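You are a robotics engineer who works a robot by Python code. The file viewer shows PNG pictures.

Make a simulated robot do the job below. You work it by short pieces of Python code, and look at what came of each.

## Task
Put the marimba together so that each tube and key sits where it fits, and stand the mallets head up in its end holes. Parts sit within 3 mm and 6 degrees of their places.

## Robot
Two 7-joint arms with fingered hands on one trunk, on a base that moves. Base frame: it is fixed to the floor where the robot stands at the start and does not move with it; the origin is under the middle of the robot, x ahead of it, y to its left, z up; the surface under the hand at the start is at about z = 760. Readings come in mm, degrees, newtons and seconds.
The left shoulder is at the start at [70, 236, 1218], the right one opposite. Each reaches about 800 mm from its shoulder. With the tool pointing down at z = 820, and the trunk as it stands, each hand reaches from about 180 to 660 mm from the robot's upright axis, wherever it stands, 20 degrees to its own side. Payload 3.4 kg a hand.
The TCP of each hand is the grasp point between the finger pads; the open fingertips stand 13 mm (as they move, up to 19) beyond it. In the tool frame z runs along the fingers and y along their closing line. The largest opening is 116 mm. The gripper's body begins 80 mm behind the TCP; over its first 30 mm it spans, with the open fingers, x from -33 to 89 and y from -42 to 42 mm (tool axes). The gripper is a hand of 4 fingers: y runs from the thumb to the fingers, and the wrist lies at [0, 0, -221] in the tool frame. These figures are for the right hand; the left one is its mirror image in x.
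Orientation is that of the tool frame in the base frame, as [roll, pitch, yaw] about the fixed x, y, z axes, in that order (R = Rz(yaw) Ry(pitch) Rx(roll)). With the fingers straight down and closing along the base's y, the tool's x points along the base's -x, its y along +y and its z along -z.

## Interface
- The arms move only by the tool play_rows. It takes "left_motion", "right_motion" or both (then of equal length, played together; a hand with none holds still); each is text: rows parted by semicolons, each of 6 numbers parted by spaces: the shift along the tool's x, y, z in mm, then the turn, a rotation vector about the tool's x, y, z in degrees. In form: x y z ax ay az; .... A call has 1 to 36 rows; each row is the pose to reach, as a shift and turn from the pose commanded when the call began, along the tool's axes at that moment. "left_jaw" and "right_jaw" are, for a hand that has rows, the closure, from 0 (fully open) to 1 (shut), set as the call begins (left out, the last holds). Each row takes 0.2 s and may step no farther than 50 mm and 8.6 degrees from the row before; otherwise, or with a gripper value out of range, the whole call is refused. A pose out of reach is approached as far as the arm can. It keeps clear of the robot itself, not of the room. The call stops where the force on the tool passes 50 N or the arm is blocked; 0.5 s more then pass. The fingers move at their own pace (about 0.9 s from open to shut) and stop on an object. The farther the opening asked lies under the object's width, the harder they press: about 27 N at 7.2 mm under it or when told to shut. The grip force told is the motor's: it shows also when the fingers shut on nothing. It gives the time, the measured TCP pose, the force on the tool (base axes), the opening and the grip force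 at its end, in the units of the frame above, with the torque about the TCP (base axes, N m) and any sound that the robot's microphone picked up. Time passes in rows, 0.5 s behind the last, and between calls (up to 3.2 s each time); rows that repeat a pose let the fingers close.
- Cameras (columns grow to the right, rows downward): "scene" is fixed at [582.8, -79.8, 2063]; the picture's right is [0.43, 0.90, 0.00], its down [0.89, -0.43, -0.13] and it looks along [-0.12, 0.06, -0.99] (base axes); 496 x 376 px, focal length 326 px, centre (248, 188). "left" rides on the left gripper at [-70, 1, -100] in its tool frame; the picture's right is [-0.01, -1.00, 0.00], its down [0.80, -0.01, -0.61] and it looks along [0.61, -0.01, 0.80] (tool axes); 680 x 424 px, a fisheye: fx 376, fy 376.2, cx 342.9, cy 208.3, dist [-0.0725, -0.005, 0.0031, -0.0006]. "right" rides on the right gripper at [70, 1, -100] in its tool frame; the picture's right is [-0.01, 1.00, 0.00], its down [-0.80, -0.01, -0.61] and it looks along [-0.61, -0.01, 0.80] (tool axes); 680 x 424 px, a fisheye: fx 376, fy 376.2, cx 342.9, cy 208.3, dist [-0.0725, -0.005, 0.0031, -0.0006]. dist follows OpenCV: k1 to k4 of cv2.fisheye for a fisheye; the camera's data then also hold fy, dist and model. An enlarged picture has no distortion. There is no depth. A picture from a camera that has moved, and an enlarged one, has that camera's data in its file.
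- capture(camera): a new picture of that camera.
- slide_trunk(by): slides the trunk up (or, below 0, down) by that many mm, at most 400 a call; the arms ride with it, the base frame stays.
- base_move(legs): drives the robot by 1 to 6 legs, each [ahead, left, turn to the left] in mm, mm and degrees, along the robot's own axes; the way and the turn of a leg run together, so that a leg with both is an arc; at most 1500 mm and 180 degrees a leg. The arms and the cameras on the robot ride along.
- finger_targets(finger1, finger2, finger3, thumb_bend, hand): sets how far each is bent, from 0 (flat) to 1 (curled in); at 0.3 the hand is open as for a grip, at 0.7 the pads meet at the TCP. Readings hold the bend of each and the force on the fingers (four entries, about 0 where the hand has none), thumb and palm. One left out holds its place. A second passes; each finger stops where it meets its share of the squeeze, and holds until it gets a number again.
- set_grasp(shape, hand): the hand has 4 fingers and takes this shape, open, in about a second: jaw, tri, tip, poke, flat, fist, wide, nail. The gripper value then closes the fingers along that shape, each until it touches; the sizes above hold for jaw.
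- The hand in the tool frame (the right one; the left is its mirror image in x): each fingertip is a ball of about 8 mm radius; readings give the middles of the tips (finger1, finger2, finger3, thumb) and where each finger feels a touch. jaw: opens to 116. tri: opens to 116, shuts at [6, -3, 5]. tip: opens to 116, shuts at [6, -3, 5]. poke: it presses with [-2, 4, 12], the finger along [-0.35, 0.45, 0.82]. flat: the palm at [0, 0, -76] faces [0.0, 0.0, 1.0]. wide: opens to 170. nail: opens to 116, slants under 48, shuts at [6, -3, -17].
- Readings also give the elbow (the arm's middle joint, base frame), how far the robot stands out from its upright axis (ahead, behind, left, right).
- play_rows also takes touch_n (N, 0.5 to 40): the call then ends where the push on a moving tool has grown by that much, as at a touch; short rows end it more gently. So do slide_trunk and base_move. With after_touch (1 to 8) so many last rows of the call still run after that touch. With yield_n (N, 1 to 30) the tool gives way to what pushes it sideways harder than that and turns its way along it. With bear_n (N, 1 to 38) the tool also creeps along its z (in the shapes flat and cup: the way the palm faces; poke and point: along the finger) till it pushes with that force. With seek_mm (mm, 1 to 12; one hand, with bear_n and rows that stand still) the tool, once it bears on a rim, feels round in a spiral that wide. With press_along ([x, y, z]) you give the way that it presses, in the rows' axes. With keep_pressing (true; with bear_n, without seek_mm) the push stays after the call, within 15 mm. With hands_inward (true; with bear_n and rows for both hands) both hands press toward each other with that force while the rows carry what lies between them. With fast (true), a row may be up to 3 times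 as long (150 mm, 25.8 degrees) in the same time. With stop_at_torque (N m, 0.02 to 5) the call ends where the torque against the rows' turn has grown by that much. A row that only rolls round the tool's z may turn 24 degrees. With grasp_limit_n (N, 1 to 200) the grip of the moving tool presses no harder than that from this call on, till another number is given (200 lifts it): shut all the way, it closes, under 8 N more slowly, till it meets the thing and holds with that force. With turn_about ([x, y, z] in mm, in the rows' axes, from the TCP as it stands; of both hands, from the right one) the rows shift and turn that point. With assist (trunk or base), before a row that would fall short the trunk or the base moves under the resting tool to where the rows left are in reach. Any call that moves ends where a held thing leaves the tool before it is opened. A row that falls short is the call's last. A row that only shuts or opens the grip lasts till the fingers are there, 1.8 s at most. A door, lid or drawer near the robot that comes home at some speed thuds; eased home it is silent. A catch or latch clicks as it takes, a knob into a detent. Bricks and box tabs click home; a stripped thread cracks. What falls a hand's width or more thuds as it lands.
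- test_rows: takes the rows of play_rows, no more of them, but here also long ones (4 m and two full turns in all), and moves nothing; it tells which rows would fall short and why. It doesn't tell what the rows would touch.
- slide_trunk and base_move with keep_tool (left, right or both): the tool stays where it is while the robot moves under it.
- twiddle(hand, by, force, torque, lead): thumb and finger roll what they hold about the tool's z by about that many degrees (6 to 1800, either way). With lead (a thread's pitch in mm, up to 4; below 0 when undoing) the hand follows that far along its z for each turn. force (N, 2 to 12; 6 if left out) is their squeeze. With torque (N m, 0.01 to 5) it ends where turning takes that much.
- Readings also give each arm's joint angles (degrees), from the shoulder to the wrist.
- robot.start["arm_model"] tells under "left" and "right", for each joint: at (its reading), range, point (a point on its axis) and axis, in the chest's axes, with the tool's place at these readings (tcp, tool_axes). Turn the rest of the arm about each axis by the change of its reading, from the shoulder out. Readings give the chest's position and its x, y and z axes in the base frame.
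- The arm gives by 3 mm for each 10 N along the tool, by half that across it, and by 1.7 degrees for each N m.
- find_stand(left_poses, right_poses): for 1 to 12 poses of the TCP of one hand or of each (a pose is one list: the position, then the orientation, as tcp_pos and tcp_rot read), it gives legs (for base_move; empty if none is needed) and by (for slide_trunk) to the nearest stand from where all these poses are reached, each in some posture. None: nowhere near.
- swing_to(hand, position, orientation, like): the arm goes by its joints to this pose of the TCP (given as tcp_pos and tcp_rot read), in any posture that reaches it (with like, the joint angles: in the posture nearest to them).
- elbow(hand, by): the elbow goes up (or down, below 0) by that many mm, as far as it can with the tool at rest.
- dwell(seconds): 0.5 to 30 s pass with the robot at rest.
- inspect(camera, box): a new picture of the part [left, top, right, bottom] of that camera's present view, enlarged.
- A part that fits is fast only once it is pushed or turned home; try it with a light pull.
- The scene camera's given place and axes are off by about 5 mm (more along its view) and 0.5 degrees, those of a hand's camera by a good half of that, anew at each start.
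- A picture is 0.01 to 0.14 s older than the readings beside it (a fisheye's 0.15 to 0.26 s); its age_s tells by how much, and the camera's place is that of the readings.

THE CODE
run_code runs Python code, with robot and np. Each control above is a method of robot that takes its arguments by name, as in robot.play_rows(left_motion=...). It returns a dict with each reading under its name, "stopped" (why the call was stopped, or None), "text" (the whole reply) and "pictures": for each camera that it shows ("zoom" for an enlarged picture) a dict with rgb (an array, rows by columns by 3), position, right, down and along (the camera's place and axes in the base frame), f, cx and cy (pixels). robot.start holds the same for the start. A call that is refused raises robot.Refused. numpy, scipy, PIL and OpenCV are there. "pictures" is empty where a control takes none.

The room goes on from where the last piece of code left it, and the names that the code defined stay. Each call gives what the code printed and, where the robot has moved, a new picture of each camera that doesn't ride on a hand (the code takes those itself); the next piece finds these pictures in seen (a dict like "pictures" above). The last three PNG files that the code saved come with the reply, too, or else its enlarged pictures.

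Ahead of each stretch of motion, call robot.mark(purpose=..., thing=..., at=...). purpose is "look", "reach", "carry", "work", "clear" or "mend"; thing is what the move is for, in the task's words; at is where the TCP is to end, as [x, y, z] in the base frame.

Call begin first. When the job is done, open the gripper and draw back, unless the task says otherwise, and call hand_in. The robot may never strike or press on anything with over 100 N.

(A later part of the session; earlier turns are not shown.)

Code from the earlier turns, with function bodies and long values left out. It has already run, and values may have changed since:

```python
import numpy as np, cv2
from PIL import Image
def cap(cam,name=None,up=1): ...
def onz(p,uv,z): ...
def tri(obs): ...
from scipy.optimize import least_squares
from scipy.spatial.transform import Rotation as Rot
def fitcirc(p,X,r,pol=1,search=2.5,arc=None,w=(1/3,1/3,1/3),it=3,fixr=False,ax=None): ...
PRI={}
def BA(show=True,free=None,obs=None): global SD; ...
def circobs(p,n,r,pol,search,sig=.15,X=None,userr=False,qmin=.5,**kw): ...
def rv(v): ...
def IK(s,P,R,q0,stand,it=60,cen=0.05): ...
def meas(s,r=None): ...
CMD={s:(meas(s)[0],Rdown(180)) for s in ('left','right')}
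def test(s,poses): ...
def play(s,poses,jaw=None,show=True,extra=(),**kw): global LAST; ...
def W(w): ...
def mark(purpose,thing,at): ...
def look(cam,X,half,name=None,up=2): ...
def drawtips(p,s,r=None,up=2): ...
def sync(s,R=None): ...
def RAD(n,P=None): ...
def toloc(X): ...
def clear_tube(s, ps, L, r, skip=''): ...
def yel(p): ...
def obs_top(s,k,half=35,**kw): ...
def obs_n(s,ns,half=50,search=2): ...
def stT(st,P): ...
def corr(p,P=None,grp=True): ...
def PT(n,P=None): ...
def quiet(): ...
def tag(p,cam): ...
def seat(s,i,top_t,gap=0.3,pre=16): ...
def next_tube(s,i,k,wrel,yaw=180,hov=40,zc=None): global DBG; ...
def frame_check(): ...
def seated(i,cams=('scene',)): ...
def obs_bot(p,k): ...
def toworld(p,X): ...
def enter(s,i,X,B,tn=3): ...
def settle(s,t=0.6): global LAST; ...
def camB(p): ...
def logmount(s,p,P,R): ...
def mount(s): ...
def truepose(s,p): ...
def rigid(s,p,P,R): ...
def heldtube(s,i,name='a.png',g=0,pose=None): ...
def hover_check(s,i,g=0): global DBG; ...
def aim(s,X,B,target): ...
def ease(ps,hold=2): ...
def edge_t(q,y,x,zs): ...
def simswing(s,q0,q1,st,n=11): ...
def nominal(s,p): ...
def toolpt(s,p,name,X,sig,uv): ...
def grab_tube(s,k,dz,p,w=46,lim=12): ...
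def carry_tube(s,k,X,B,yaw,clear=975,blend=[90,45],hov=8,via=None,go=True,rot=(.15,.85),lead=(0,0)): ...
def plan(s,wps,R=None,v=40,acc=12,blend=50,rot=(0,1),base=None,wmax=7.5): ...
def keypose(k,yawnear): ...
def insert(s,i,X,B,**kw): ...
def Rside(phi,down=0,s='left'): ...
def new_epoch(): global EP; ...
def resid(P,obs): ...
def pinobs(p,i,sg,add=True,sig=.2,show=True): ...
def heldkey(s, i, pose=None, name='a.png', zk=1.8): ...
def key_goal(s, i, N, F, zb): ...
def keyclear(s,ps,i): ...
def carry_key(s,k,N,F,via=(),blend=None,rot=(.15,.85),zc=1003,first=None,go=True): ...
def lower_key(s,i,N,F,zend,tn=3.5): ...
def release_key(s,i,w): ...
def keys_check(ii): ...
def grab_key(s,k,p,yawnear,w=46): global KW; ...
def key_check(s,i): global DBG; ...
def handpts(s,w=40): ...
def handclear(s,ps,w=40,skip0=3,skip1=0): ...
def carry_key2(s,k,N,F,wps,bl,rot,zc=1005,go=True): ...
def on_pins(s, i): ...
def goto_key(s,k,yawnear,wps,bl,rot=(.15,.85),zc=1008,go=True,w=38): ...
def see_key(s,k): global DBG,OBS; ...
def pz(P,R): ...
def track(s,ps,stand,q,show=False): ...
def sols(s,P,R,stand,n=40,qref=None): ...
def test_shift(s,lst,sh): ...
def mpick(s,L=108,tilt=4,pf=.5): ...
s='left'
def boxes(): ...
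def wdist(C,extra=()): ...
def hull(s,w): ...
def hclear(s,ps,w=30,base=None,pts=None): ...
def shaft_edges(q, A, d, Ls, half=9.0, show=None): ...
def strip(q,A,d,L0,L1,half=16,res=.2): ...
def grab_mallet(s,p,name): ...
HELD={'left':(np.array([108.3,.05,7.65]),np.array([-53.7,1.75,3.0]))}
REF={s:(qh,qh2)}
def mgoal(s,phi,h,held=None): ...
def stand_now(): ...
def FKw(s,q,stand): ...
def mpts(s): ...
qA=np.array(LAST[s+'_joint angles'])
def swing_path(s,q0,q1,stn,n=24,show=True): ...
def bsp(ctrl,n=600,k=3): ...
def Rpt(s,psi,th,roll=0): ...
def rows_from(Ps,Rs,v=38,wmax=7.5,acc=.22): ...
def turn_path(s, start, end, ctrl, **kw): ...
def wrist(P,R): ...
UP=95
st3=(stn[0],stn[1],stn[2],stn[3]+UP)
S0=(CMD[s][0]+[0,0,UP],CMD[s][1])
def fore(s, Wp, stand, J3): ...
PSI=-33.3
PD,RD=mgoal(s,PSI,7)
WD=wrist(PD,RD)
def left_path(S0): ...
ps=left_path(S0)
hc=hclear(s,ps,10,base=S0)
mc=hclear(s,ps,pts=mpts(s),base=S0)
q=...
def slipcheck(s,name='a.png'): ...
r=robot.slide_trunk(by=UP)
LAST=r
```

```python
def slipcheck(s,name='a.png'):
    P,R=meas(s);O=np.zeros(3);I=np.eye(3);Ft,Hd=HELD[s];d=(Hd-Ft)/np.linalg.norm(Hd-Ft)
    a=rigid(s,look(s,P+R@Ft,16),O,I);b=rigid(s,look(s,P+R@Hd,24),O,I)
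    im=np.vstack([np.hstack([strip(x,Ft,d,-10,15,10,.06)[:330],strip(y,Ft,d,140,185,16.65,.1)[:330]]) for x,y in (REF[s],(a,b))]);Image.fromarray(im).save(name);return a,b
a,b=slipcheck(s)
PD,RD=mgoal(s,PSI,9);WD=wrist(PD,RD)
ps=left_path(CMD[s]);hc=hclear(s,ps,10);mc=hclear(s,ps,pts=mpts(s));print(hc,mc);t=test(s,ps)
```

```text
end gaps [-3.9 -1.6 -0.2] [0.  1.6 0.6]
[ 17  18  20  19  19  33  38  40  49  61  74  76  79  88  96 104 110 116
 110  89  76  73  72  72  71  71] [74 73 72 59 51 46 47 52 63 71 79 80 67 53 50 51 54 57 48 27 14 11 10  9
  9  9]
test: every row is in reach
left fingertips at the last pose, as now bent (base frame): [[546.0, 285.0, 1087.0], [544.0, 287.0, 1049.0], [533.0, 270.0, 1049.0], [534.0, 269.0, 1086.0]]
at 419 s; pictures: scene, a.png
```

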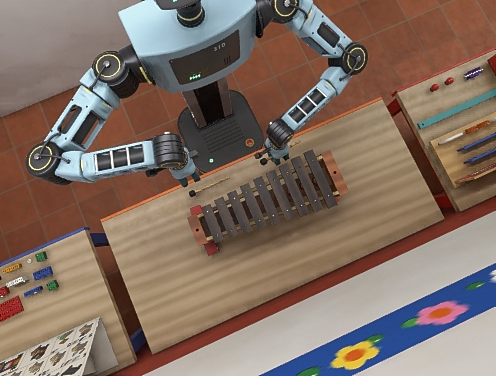

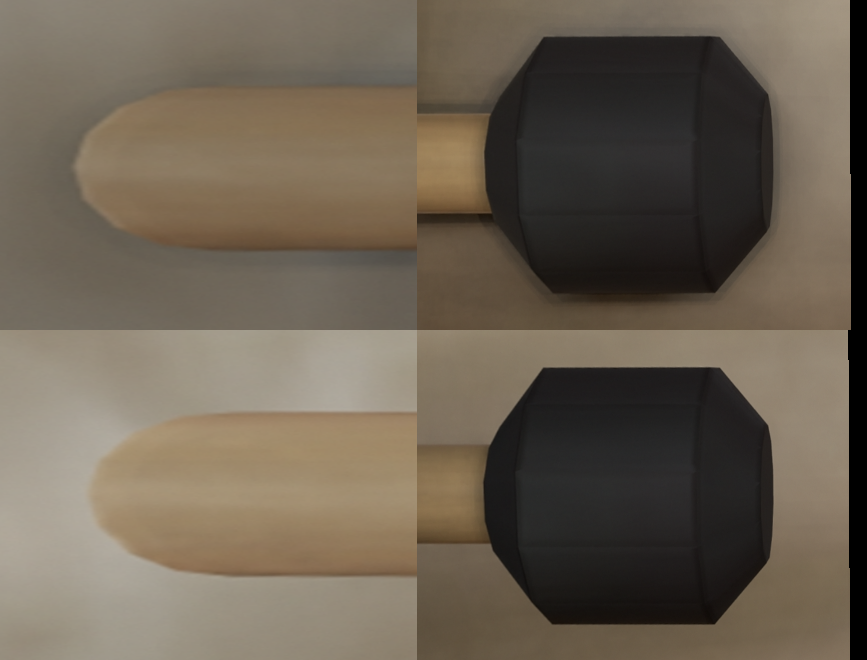

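```python
assert 'every row is in reach' in t['text']
r=play(s,ps,extra=('fingertips','finger forces','elbow'))
p=look(s,PT(('mh',1)),30,'b.png',1);pS=look('scene',PT(('mh',1))+[0,0,60],75,'c.png',2)
a,b=slipcheck(s)
```

```text
t 426.0 stopped: None
  tcp_pos [535.9, 279.6, 1068.0];  tcp_rot [152.2, 88.0, 119.0];  force [0.2, -0.3, -0.1];  moment [0.04, 0.03, 0.0];  grip_width 4.7;  gripper_force 12.0;  joint angles [-13.8, 29.8, 12.1, 114.5, -81.3, 34.0, -154.0];  fingertips [[-18.9, 10.5, 5.1], [19.3, 5.8, 2.2], [18.9, -4.7, 2.3], [-19.9, -8.9, 4.5]];  finger forces [11.2, 0.1, 0.0, 0.0, 11.1, 0.0];  elbow [45.8, 398.4, 1028.0];
  > left joints allow a turn about the tool's z of: [10.0, -360.0]
at 426 s; pictures: scene, b.png, c.png, a.png
```

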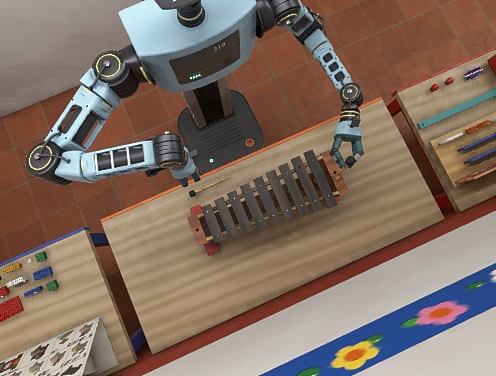

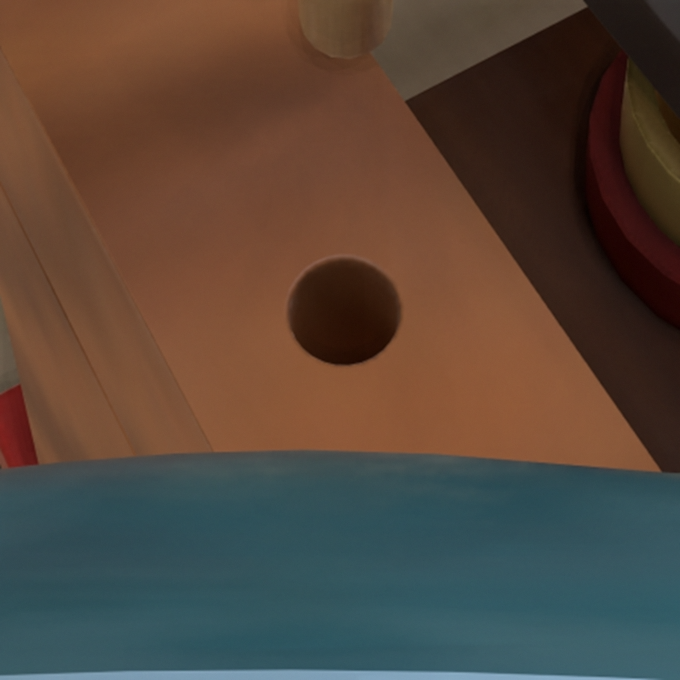

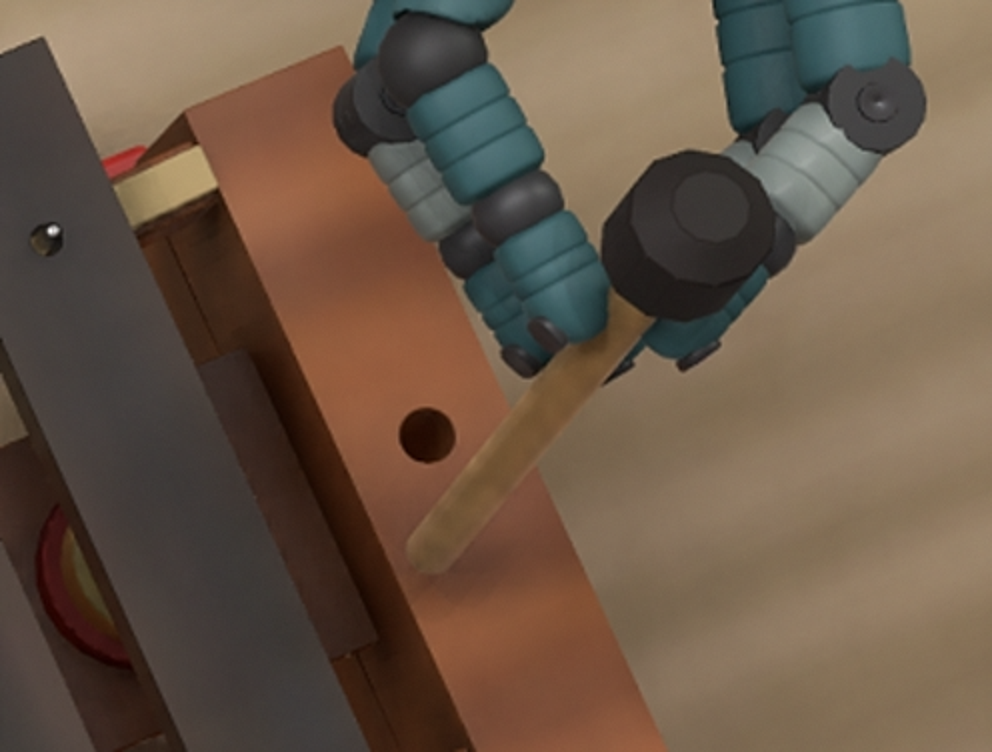

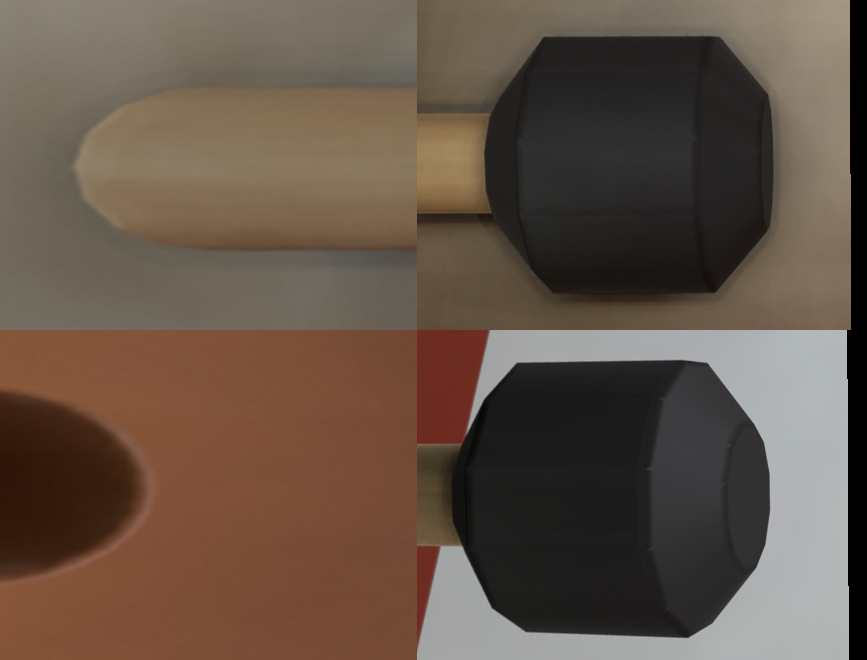

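```python
H=PT(('mh',1))
DBG=[];pH=look(s,H,22);PRI[pH['grp']]=(np.zeros(6),np.array([.9]*3+[.13]*3));print(circobs(pH,('mh',1),5.7,1,3,qmin=.6));BA(False)
Pt,Rt=truepose(s,pH);print(Pt.round(2),(Pt-CMD[s][0]).round(2))
pW=look(s,Pt+Rt@[20,0,15],110,'a.png',1)
pF=look(s,Pt+Rt@[105,0,33],18,'b.png',1)
pT=look(s,Pt+Rt@[-55,0,-3],26,'c.png',1)
pS1=look('scene',H+[10,0,10],45);pS2=look('scene',H+[0,0,170],45)
X,rr,ql=fitcirc(corr(pS1),H,5.7,1,2);print((X-H).round(2),rr,ql)
```

```text
(array([ 0.18305929, -0.40279919,  0.        ]), np.float64(5.732859441417255), np.float64(1.0))
[ 534.65  280.51 1067.94] [ 0.22 -0.09  2.68]
[-0.06  0.01  0.  ] 5.733404418093104 1.0
at 426 s; pictures: a.png, b.png, c.png
```

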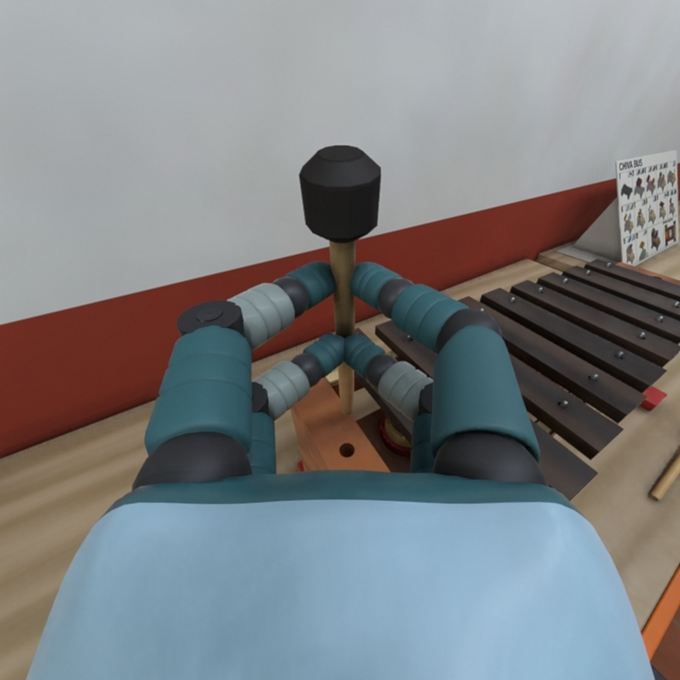

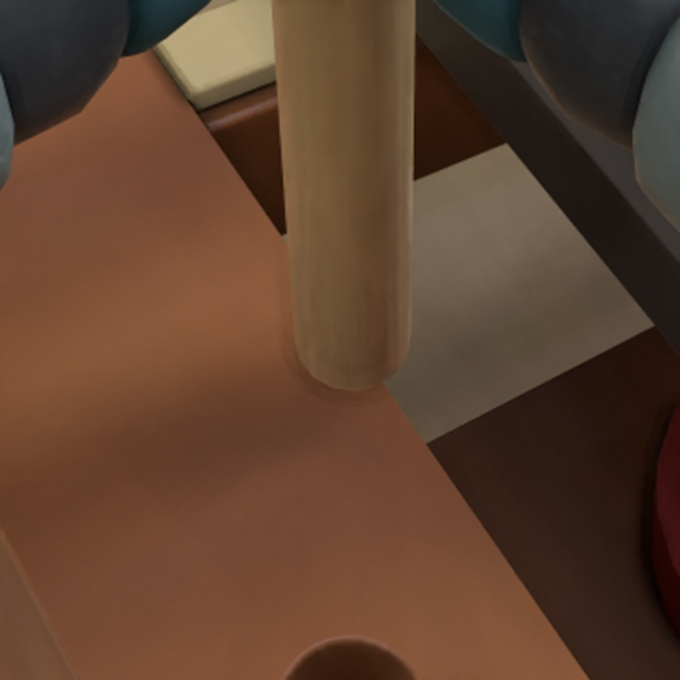

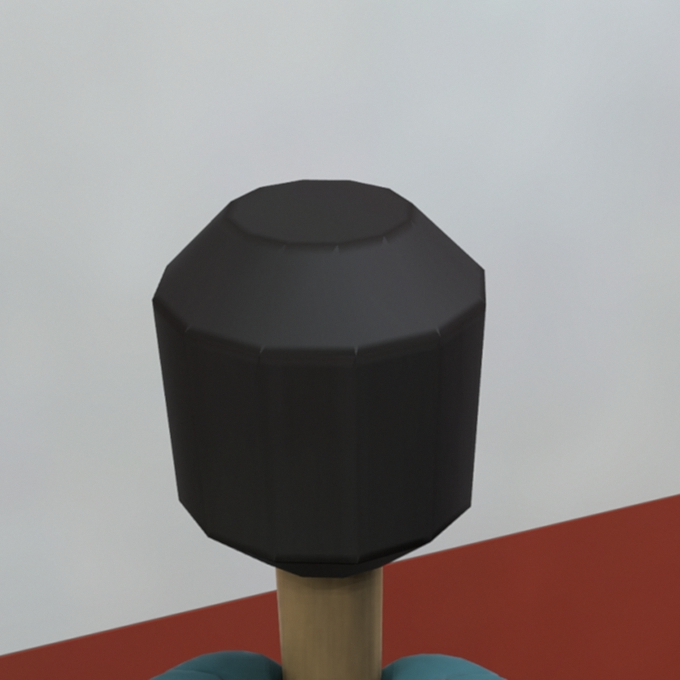

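```python
print(pS1['rgb'].shape,pS2['rgb'].shape)
Image.fromarray(cv2.resize(pS1['rgb'],None,fx=2,fy=2,interpolation=cv2.INTER_CUBIC)).save('a.png');Image.fromarray(cv2.resize(pS2['rgb'],None,fx=2,fy=2,interpolation=cv2.INTER_CUBIC)).save('b.png')
```

```text
(376, 496, 3) (376, 496, 3)
at 426 s; pictures: a.png, b.png
```

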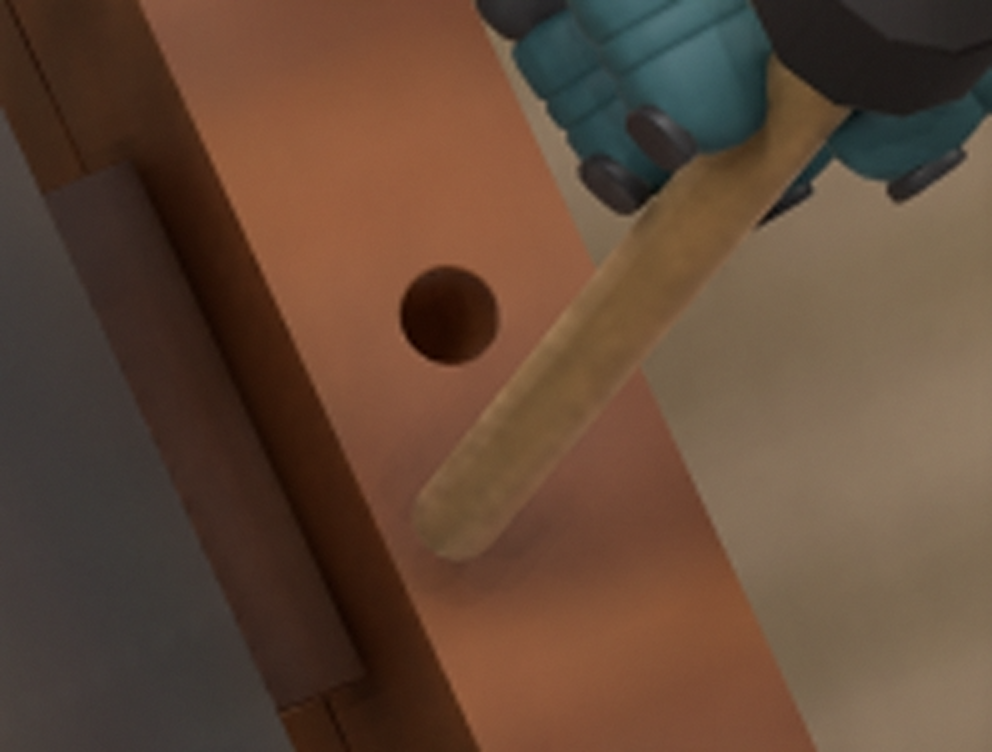

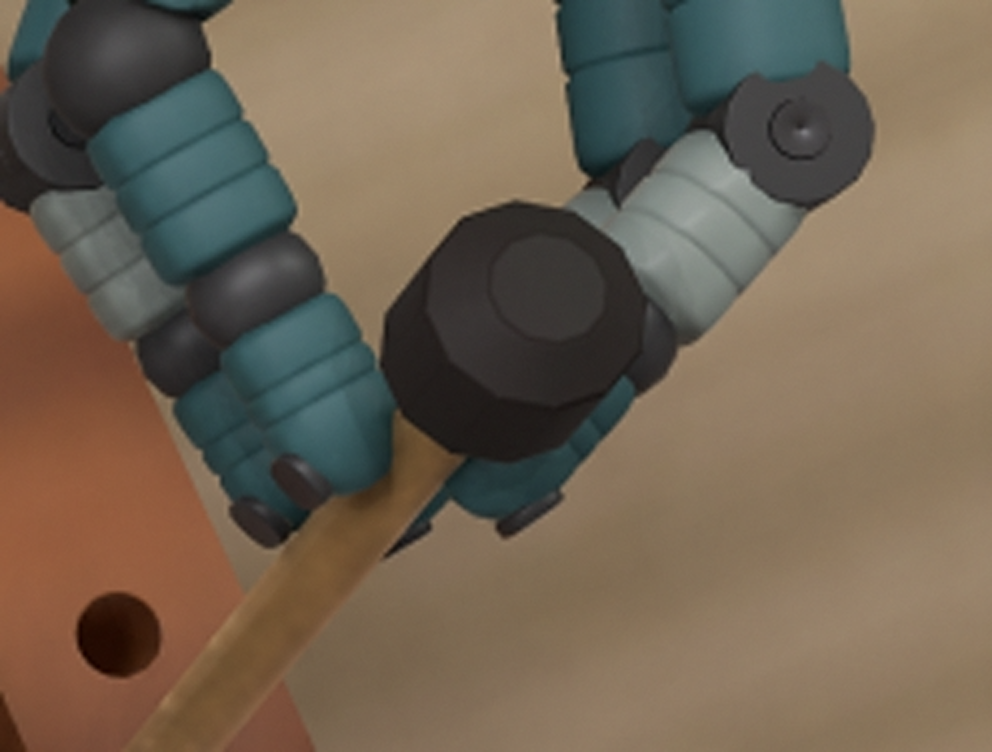

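```python
XF,e1=tri([(corr(pS1),[[228.3,258.3]]),(corr(pF),[[353.5,338]])]);XT,e2=tri([(corr(pS2),[[273.8,143.8]]),(corr(pT),[[322,213]])])
print(XF.round(2),e1,XT.round(2),e2,np.linalg.norm(XT-XF))
f_=Rt.T@(XF-Pt);t_=Rt.T@(XT-Pt);print(f_.round(2),t_.round(2));d_=(t_-f_)/np.linalg.norm(t_-f_)
for x in (-19,19): print(x,(f_+d_*(x-f_[0])/d_[0]).round(2))
print(np.degrees(np.arctan2(-d_[2],-d_[0])),LAST.get('left_touch'),LAST['left_bend'])
```

```text
[560.34 264.62 961.61] [0.027070512663377903, 0.02707051266337967] [ 532.45  282.38 1133.24] [0.18035304522668505, 0.18035304522679463] 174.79139783680904
[105.37  -0.84  33.4 ] [-65.17   1.38  -4.84]
-19 [-19.     0.78   5.51]
19 [19.    0.28 14.03]
12.636534231439551 [[-19.3, 5.9, 3.8], None, None, [-18.6, -4.0, 4.3]] [0.68, 0.71, 0.72, 0.69]
at 426 s; pictures: none, as the robot has not moved
```

```python
HELD[s]=(f_,f_+d_*162)
def move_foot(s,h,Pt,Rt,psi):
    Pg,Rg=mgoal(s,psi,h);Pc,Rc=CMD[s];return Pg+(Pc-Pt),Rg@Rt.T@Rc
P1,R1=move_foot(s,3.5,Pt,Rt,PSI);Pc,Rc=CMD[s];F0=Pc+Rc@f_;F1=P1+R1@f_;w=Rot.from_matrix(Rc.T@R1).as_rotvec();print(np.degrees(w).round(1),(F1-F0).round(1))
ps=[]
for f,g in ((.12,.03),(.4,.15),(.72,.4),(.92,.72),(1,.92),(1,1),(1,1)):
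    R=Rc@rv(w*f);ps.append((np.r_[(F0+(F1-F0)*f)[:2],F0[2]+(F1[2]-F0[2])*g]-R@f_,R))
t=test(s,ps+[(P1-[0,0,z],R1) for z in (20,40,55)]);print(hclear(s,ps+[(P1-[0,0,z],R1) for z in (20,40,55)],10))
assert 'every row is in reach' in t['text']
mark('mend','left mallet',P1)
r=play(s,ps,grasp_limit_n=8,extra=('fingertips','finger forces','elbow'))
pH=look(s,H,16,'a.png',1);pS1=look('scene',H,40,'b.png',2);pT=look(s,H+[0,0,168],26,'c.png',1);pS2=look('scene',H+[0,0,170],45)
```

```text
[ 0.1 10.9 -0.2] [-21.5  14.5 -10.2]
test: every row is in reach
left fingertips at the last pose, as now bent (base frame): [[545.0, 287.0, 1025.0], [533.0, 289.0, 988.0], [527.0, 280.0, 988.0], [533.0, 271.0, 1025.0]]
[71 72 71 69 67 66 66 49 34 23]
t 427.6 stopped: None
  tcp_pos [530.4, 283.4, 1062.2];  tcp_rot [177.5, 77.4, 144.2];  force [0.0, 0.2, 0.2];  moment [0.02, 0.0, 0.02];  grip_width 4.7;  gripper_force 8.4;  joint angles [-15.1, 41.2, 10.9, 118.8, -95.2, 33.7, -131.4];  fingertips [[-18.6, 10.3, 4.0], [19.2, 7.2, 2.9], [18.9, -4.7, 2.3], [-19.2, -10.2, 5.2]];  finger forces [7.6, 0.0, 0.0, 0.0, 7.5, 0.0];  elbow [48.5, 444.3, 1062.6];
  > left joints allow a turn about the tool's z of: [40.0, -320.0]
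at 428 s; pictures: scene, a.png, b.png, c.png
```

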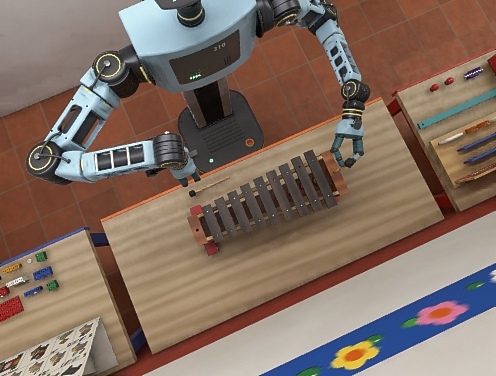

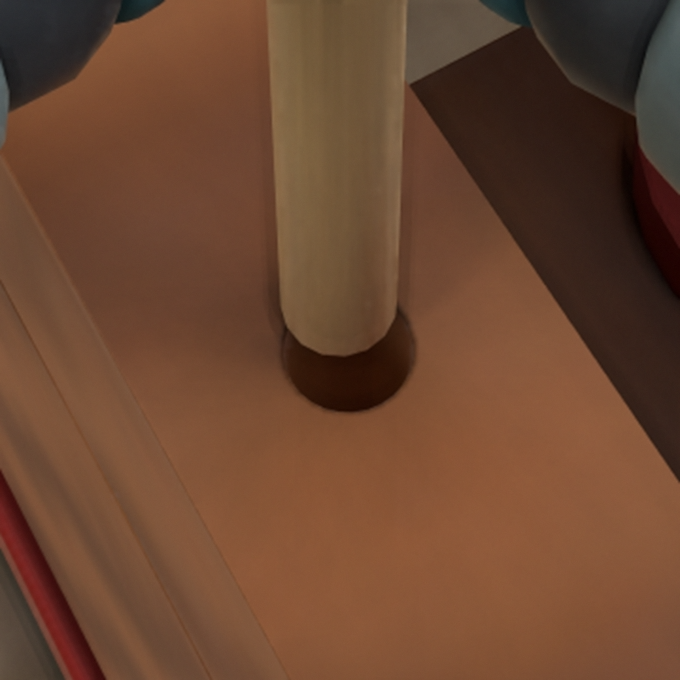

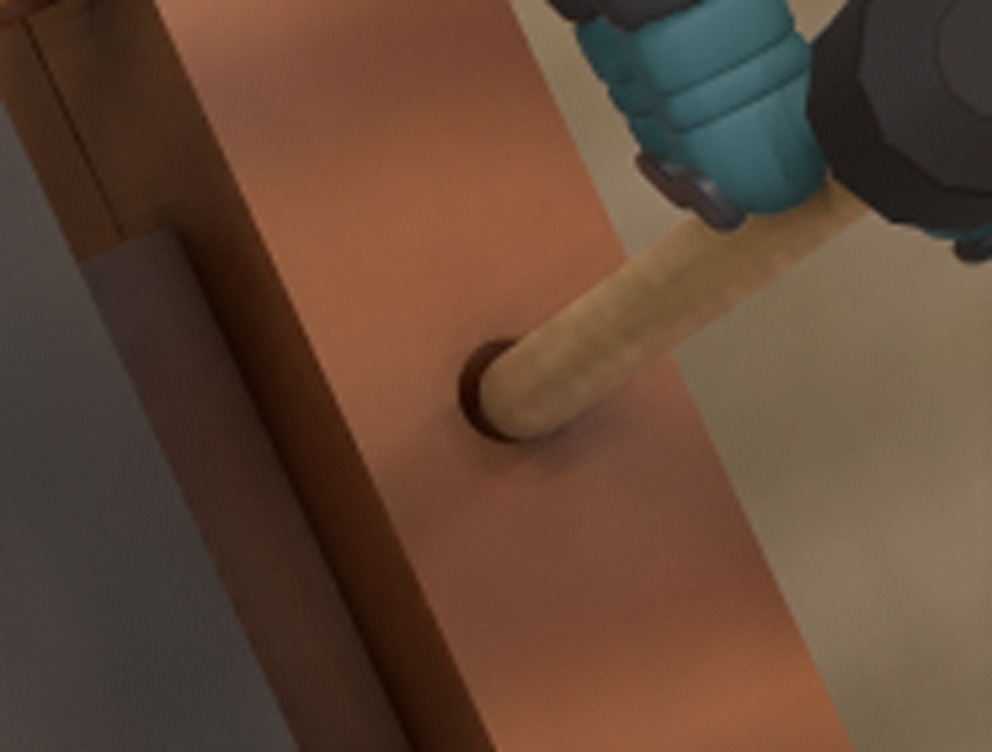

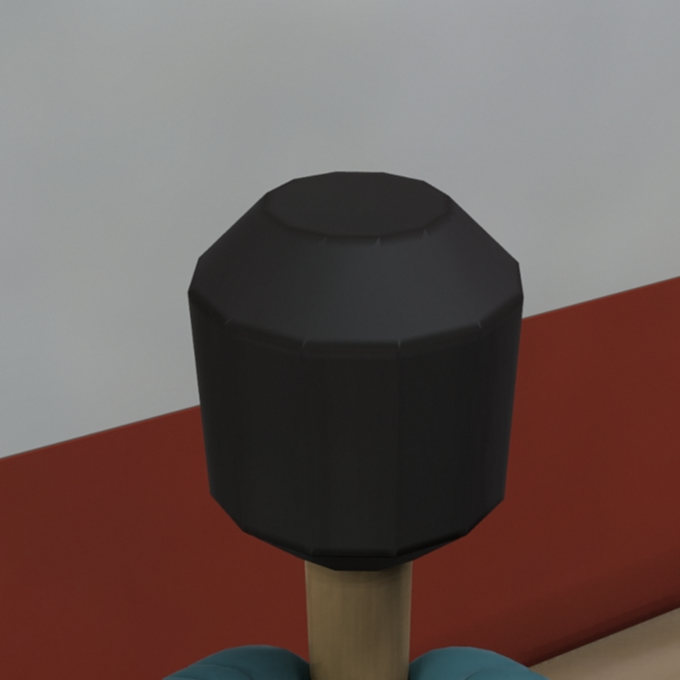

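```python
def rel(pa,fa,ha,pb,fb,hb,H):
    # foot relative to the hole, each view shifted so that its hole pixel falls on H
    obs=[]
    for p,f,h in ((pa,fa,ha),(pb,fb,hb)):
        q=dict(corr(p));X=onz(q,[h],H[2])[0];print(' hole seen off by',(X-H).round(2));q['position']=q['position']+H-X;obs.append((q,[f]))
    X,e=tri(obs);return X-H,e
D,e=rel(pH,[339,302],[348.7,349],pS1,[262.0,196.8],[255.0,195.0],H);print(D.round(2),e)
Pt,Rt=truepose(s,pH);print((Pt+Rt@f_-H).round(2))
Image.fromarray(cv2.resize(pS2['rgb'],None,fx=2,fy=2,interpolation=cv2.INTER_CUBIC)).save('a.png')
```

```text
hole seen off by [-1.11  0.29  0.  ]
 hole seen off by [-0.27  0.05  0.  ]
[ 1.51 -0.42  5.76] [0.3372910615346651, 0.3372910615346816]
[ 0.26 -1.1   4.34]
at 428 s; pictures: a.png
```

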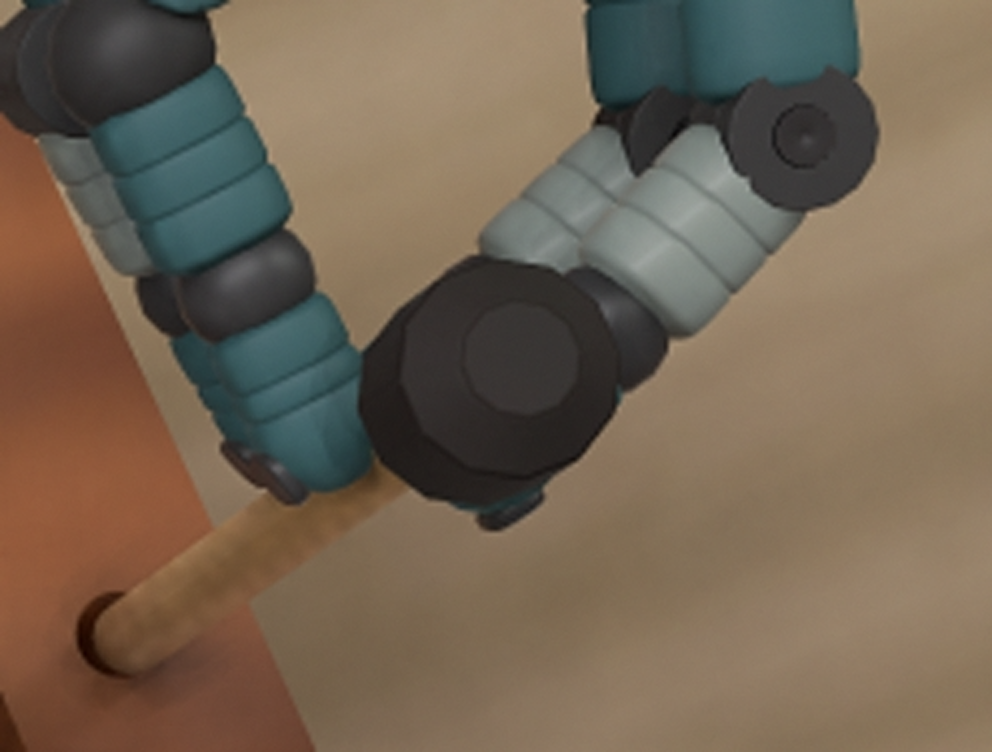

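```python
pH=look(s,H+[0,0,2],10);pS1=look('scene',H+[0,0,2],22)
print(pH.get('age_s'),pS1['rgb'].shape)
A_=cv2.resize(pS1['rgb'],None,fx=2,fy=2,interpolation=cv2.INTER_CUBIC)
Image.fromarray(np.clip((pH['rgb']/255.)**.6*255,0,255).astype(np.uint8)).save('a.png');Image.fromarray(np.clip((A_/255.)**.7*255,0,255).astype(np.uint8)).save('b.png')
```

```text
0.243 (376, 496, 3)
at 428 s; pictures: a.png, b.png
```

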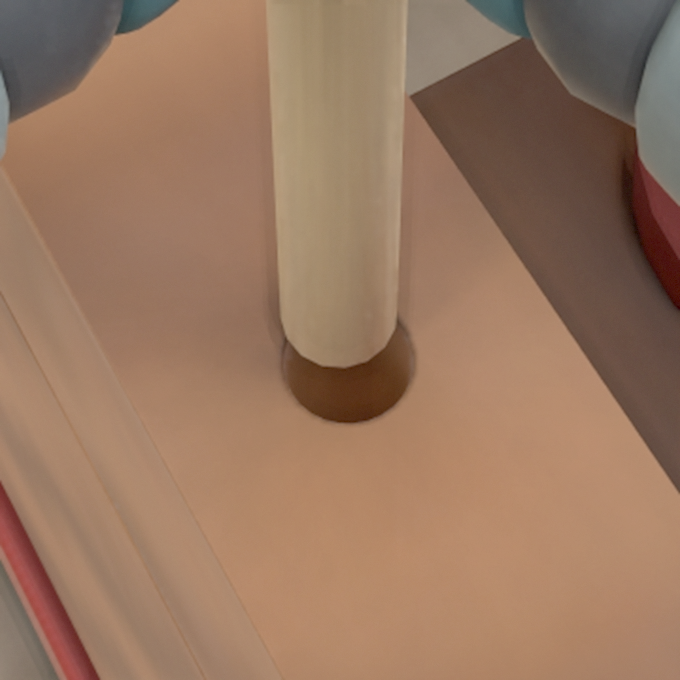

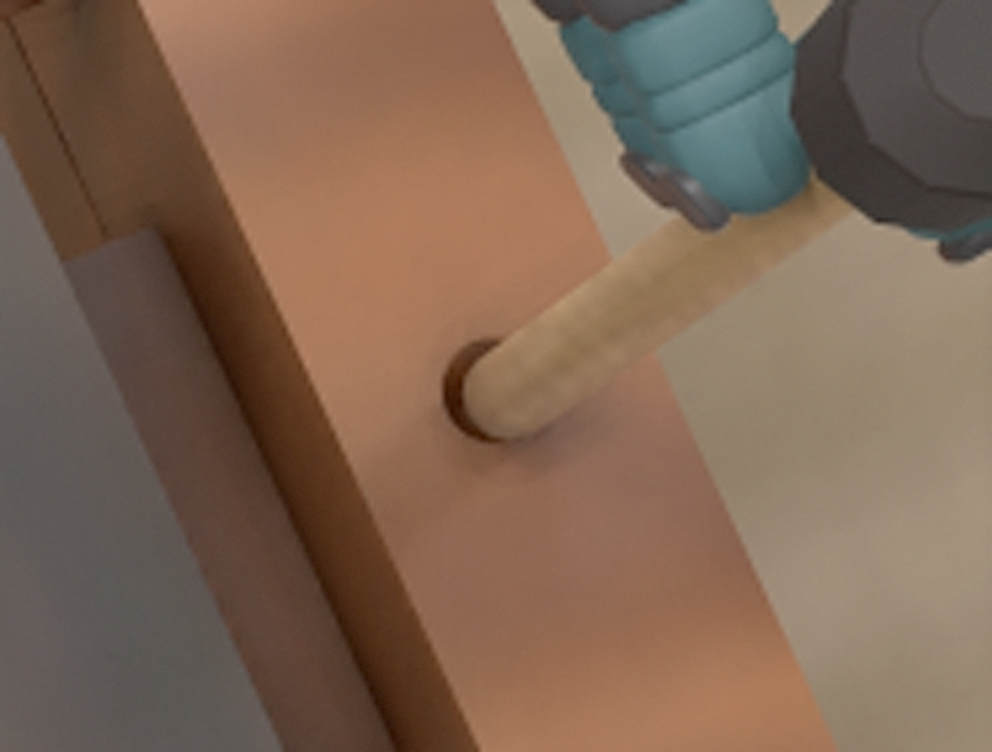

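```python
XT=onz(corr(pS2),[[260.8,178.3]],H[2]+5.5+175)[0];print('head top - hole',(XT-H).round(2))
Pc,Rc=CMD[s];c=np.array([-1.4,.15,0]);z0=meas(s)[0][2]
ps=[(Pc+c*f-[0,0,z],Rc) for f,z in ((.8,.7),(1,1.8),(1,3.2),(1,4.8),(1,6.5),(1,8.5),(1,11))]+[(Pc+c-[0,0,z],Rc) for z in np.arange(15,52,4.5)]
mark('carry','left mallet',Pc+c-[0,0,36])
r=play(s,ps,touch_n=2.2,extra=('fingertips','finger forces'));print('went down',z0-meas(s)[0][2])
pH=look(s,H+[0,0,2],14,'a.png',1);pS1=look('scene',H+[0,0,40],40,'b.png',2)
```

```text
head top - hole [ -1.04  -1.38 180.5 ]
t 431.3 stopped: None
  tcp_pos [529.4, 283.3, 1011.1];  tcp_rot [177.8, 77.5, 144.4];  force [-0.4, -0.7, -0.7];  moment [0.01, 0.03, 0.0];  grip_width 4.7;  gripper_force 8.1;  joint angles [-15.8, 36.4, 7.9, 112.6, -89.3, 32.3, -145.1];  fingertips [[-18.6, 10.3, 4.0], [19.2, 7.2, 2.9], [18.9, -4.7, 2.3], [-19.2, -10.2, 5.2]];  finger forces [7.6, 0.0, 0.0, 0.0, 7.6, 0.0];
  > left joints allow a turn about the tool's z of: [20.0, -360.0]
went down 51.10000000000002
at 431 s; pictures: scene, a.png, b.png
```

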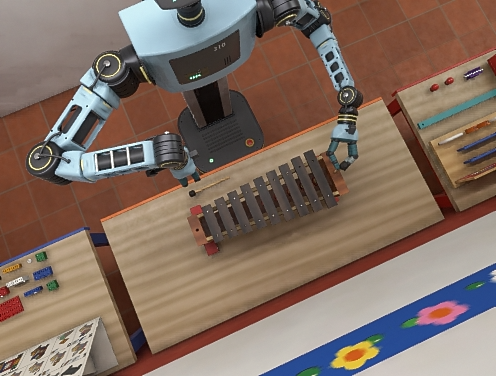

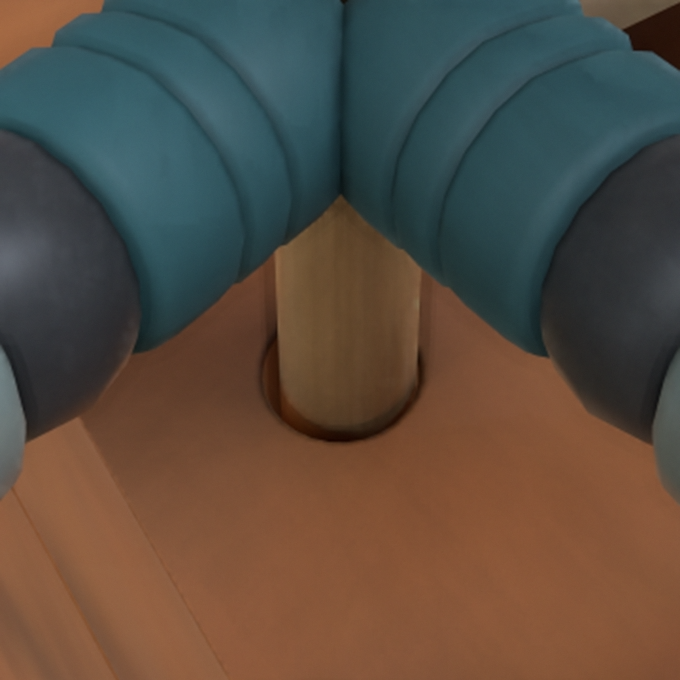

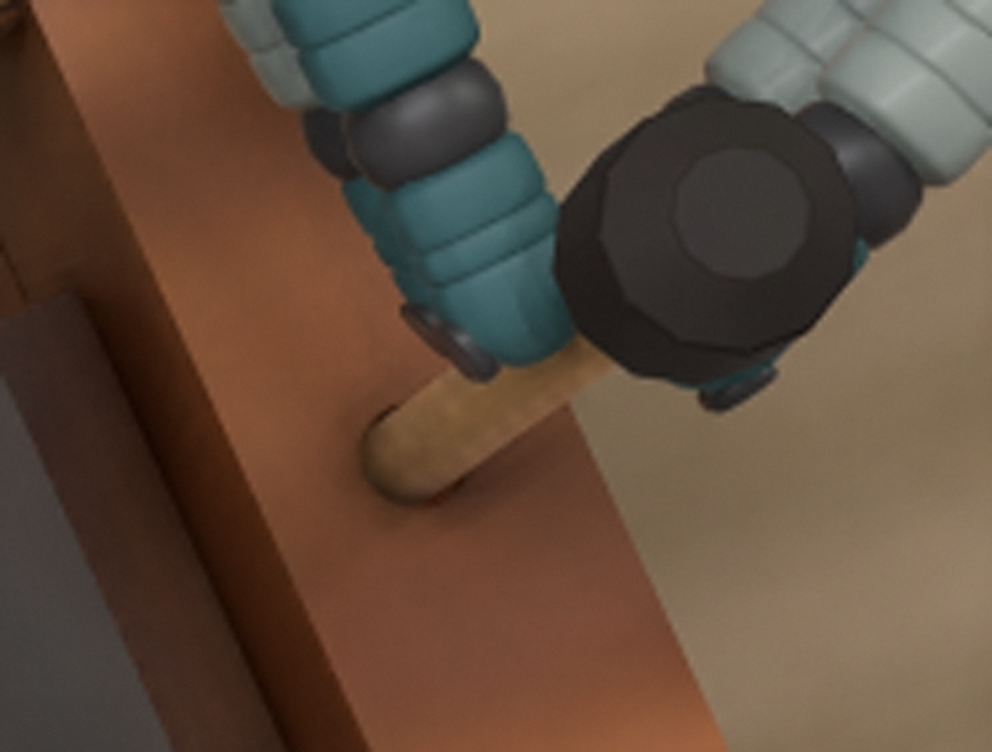

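```python
Pc,Rc=CMD[s];z1=meas(s)[0][2]
ps=[(Pc-[0,0,z],Rc) for z in (2,5,8,11,14,16.5,18)];hc=hclear(s,ps,10);print(hc);t=test(s,ps)
assert hc.min()>=8 and 'every row is in reach' in t['text']
mark('carry','left mallet',ps[-1][0])
r=play(s,ps,touch_n=2.2,extra=('fingertips','finger forces'));print('went down',z1-meas(s)[0][2])
p=cap(s,'a.png',1.5)
```

```text
[25 22 19 16 13 11  9]
test: every row is in reach
left fingertips at the last pose, as now bent (base frame): [[543.0, 288.0, 1011.0], [533.0, 290.0, 974.0], [526.0, 280.0, 974.0], [532.0, 270.0, 1010.0]]
t 432.3 stopped: stopped in row 3 (left hand): the force on the tool changed by as much as was asked; the commanded pose now lies on the row's line, as far along as the tool got
  tcp_pos [529.7, 283.7, 1010.6];  tcp_rot [177.8, 77.5, 144.4];  force [0.1, 0.9, 2.2];  moment [-0.02, -0.02, -0.01];  grip_width 4.7;  gripper_force 8.0;  joint angles [-15.7, 36.4, 7.9, 112.5, -89.2, 32.3, -145.3];  fingertips [[-18.6, 10.3, 4.0], [19.2, 7.2, 2.9], [18.9, -4.7, 2.3], [-19.2, -10.2, 5.2]];  finger forces [7.8, 0.1, 0.1, 0.1, 7.6, 0.0];
  > left joints allow a turn about the tool's z of: [20.0, -360.0]
  > stopped in row 3 (left hand): the force on the tool changed by as much as was asked; the commanded pose now lies on the row's line, as far along as the tool got
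went down 0.5
at 432 s; pictures: scene, a.png
```

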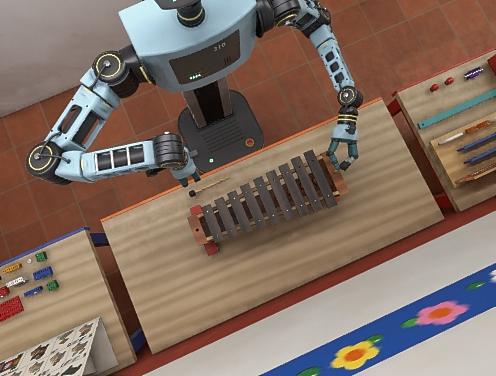

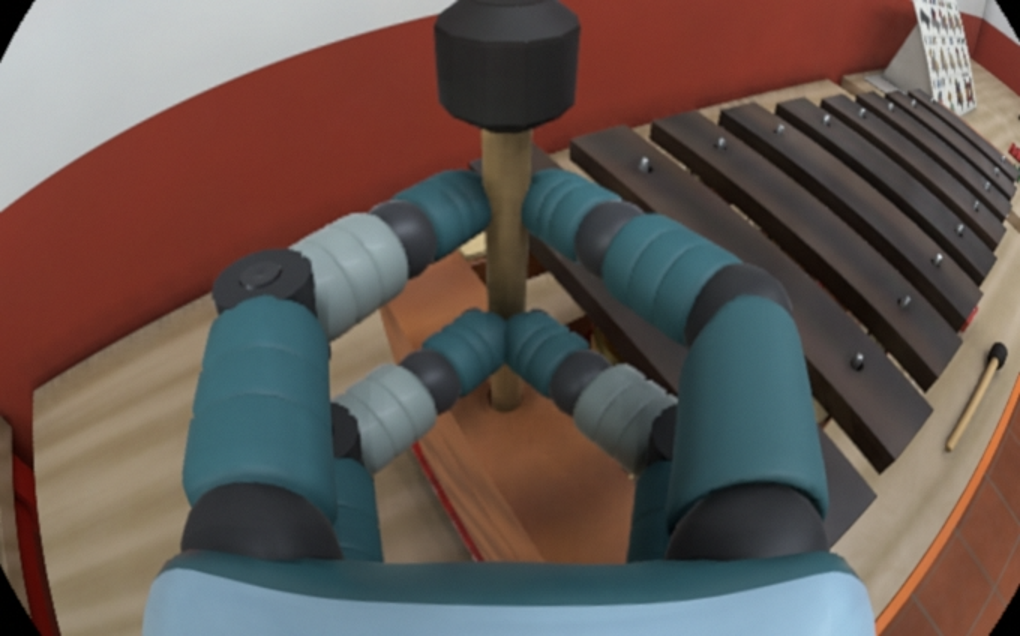

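```python
Pc,Rc=CMD[s];f=np.array([np.cos(np.radians(PSI)),np.sin(np.radians(PSI)),0])
Pe=Pc-f*125+[0,0,70]
ps=[(Pc,Rc),(Pc-f*1.5,Rc)]+plan(s,[Pc-f*50+[0,0,2],Pe],blend=[25],acc=9,base=(Pc-f*1.5,Rc));print(hclear(s,ps,32));t=test(s,ps)
assert 'every row is in reach' in t['text']
mark('clear','left mallet',Pe);r=play(s,ps,jaw=W(32),extra=('finger forces',))
p=cap(s,'a.png',1.5);pS=look('scene',H+[0,0,60],60,'b.png',2)
```

```text
[ 21  21  21  24  30  35  52  73  92 104]
test: every row is in reach
left fingertips at the last pose, as now bent (base frame): [[438.0, 356.0, 1098.0], [428.0, 358.0, 1061.0], [421.0, 349.0, 1061.0], [427.0, 338.0, 1098.0]]
t 435.7 stopped: None
  tcp_pos [425.9, 350.8, 1080.8];  tcp_rot [177.7, 77.5, 144.6];  force [0.1, 0.4, -0.1];  moment [0.05, 0.01, -0.01];  grip_width 31.9;  gripper_force 0.1;  joint angles [-40.8, 32.0, 40.7, 128.8, -73.0, 46.2, -149.0];  finger forces [0.0, 0.0, 0.0, 0.0, 0.0, 0.0];
  > left joints allow a turn about the tool's z of: [20.0, -340.0]
at 436 s; pictures: scene, a.png, b.png
```

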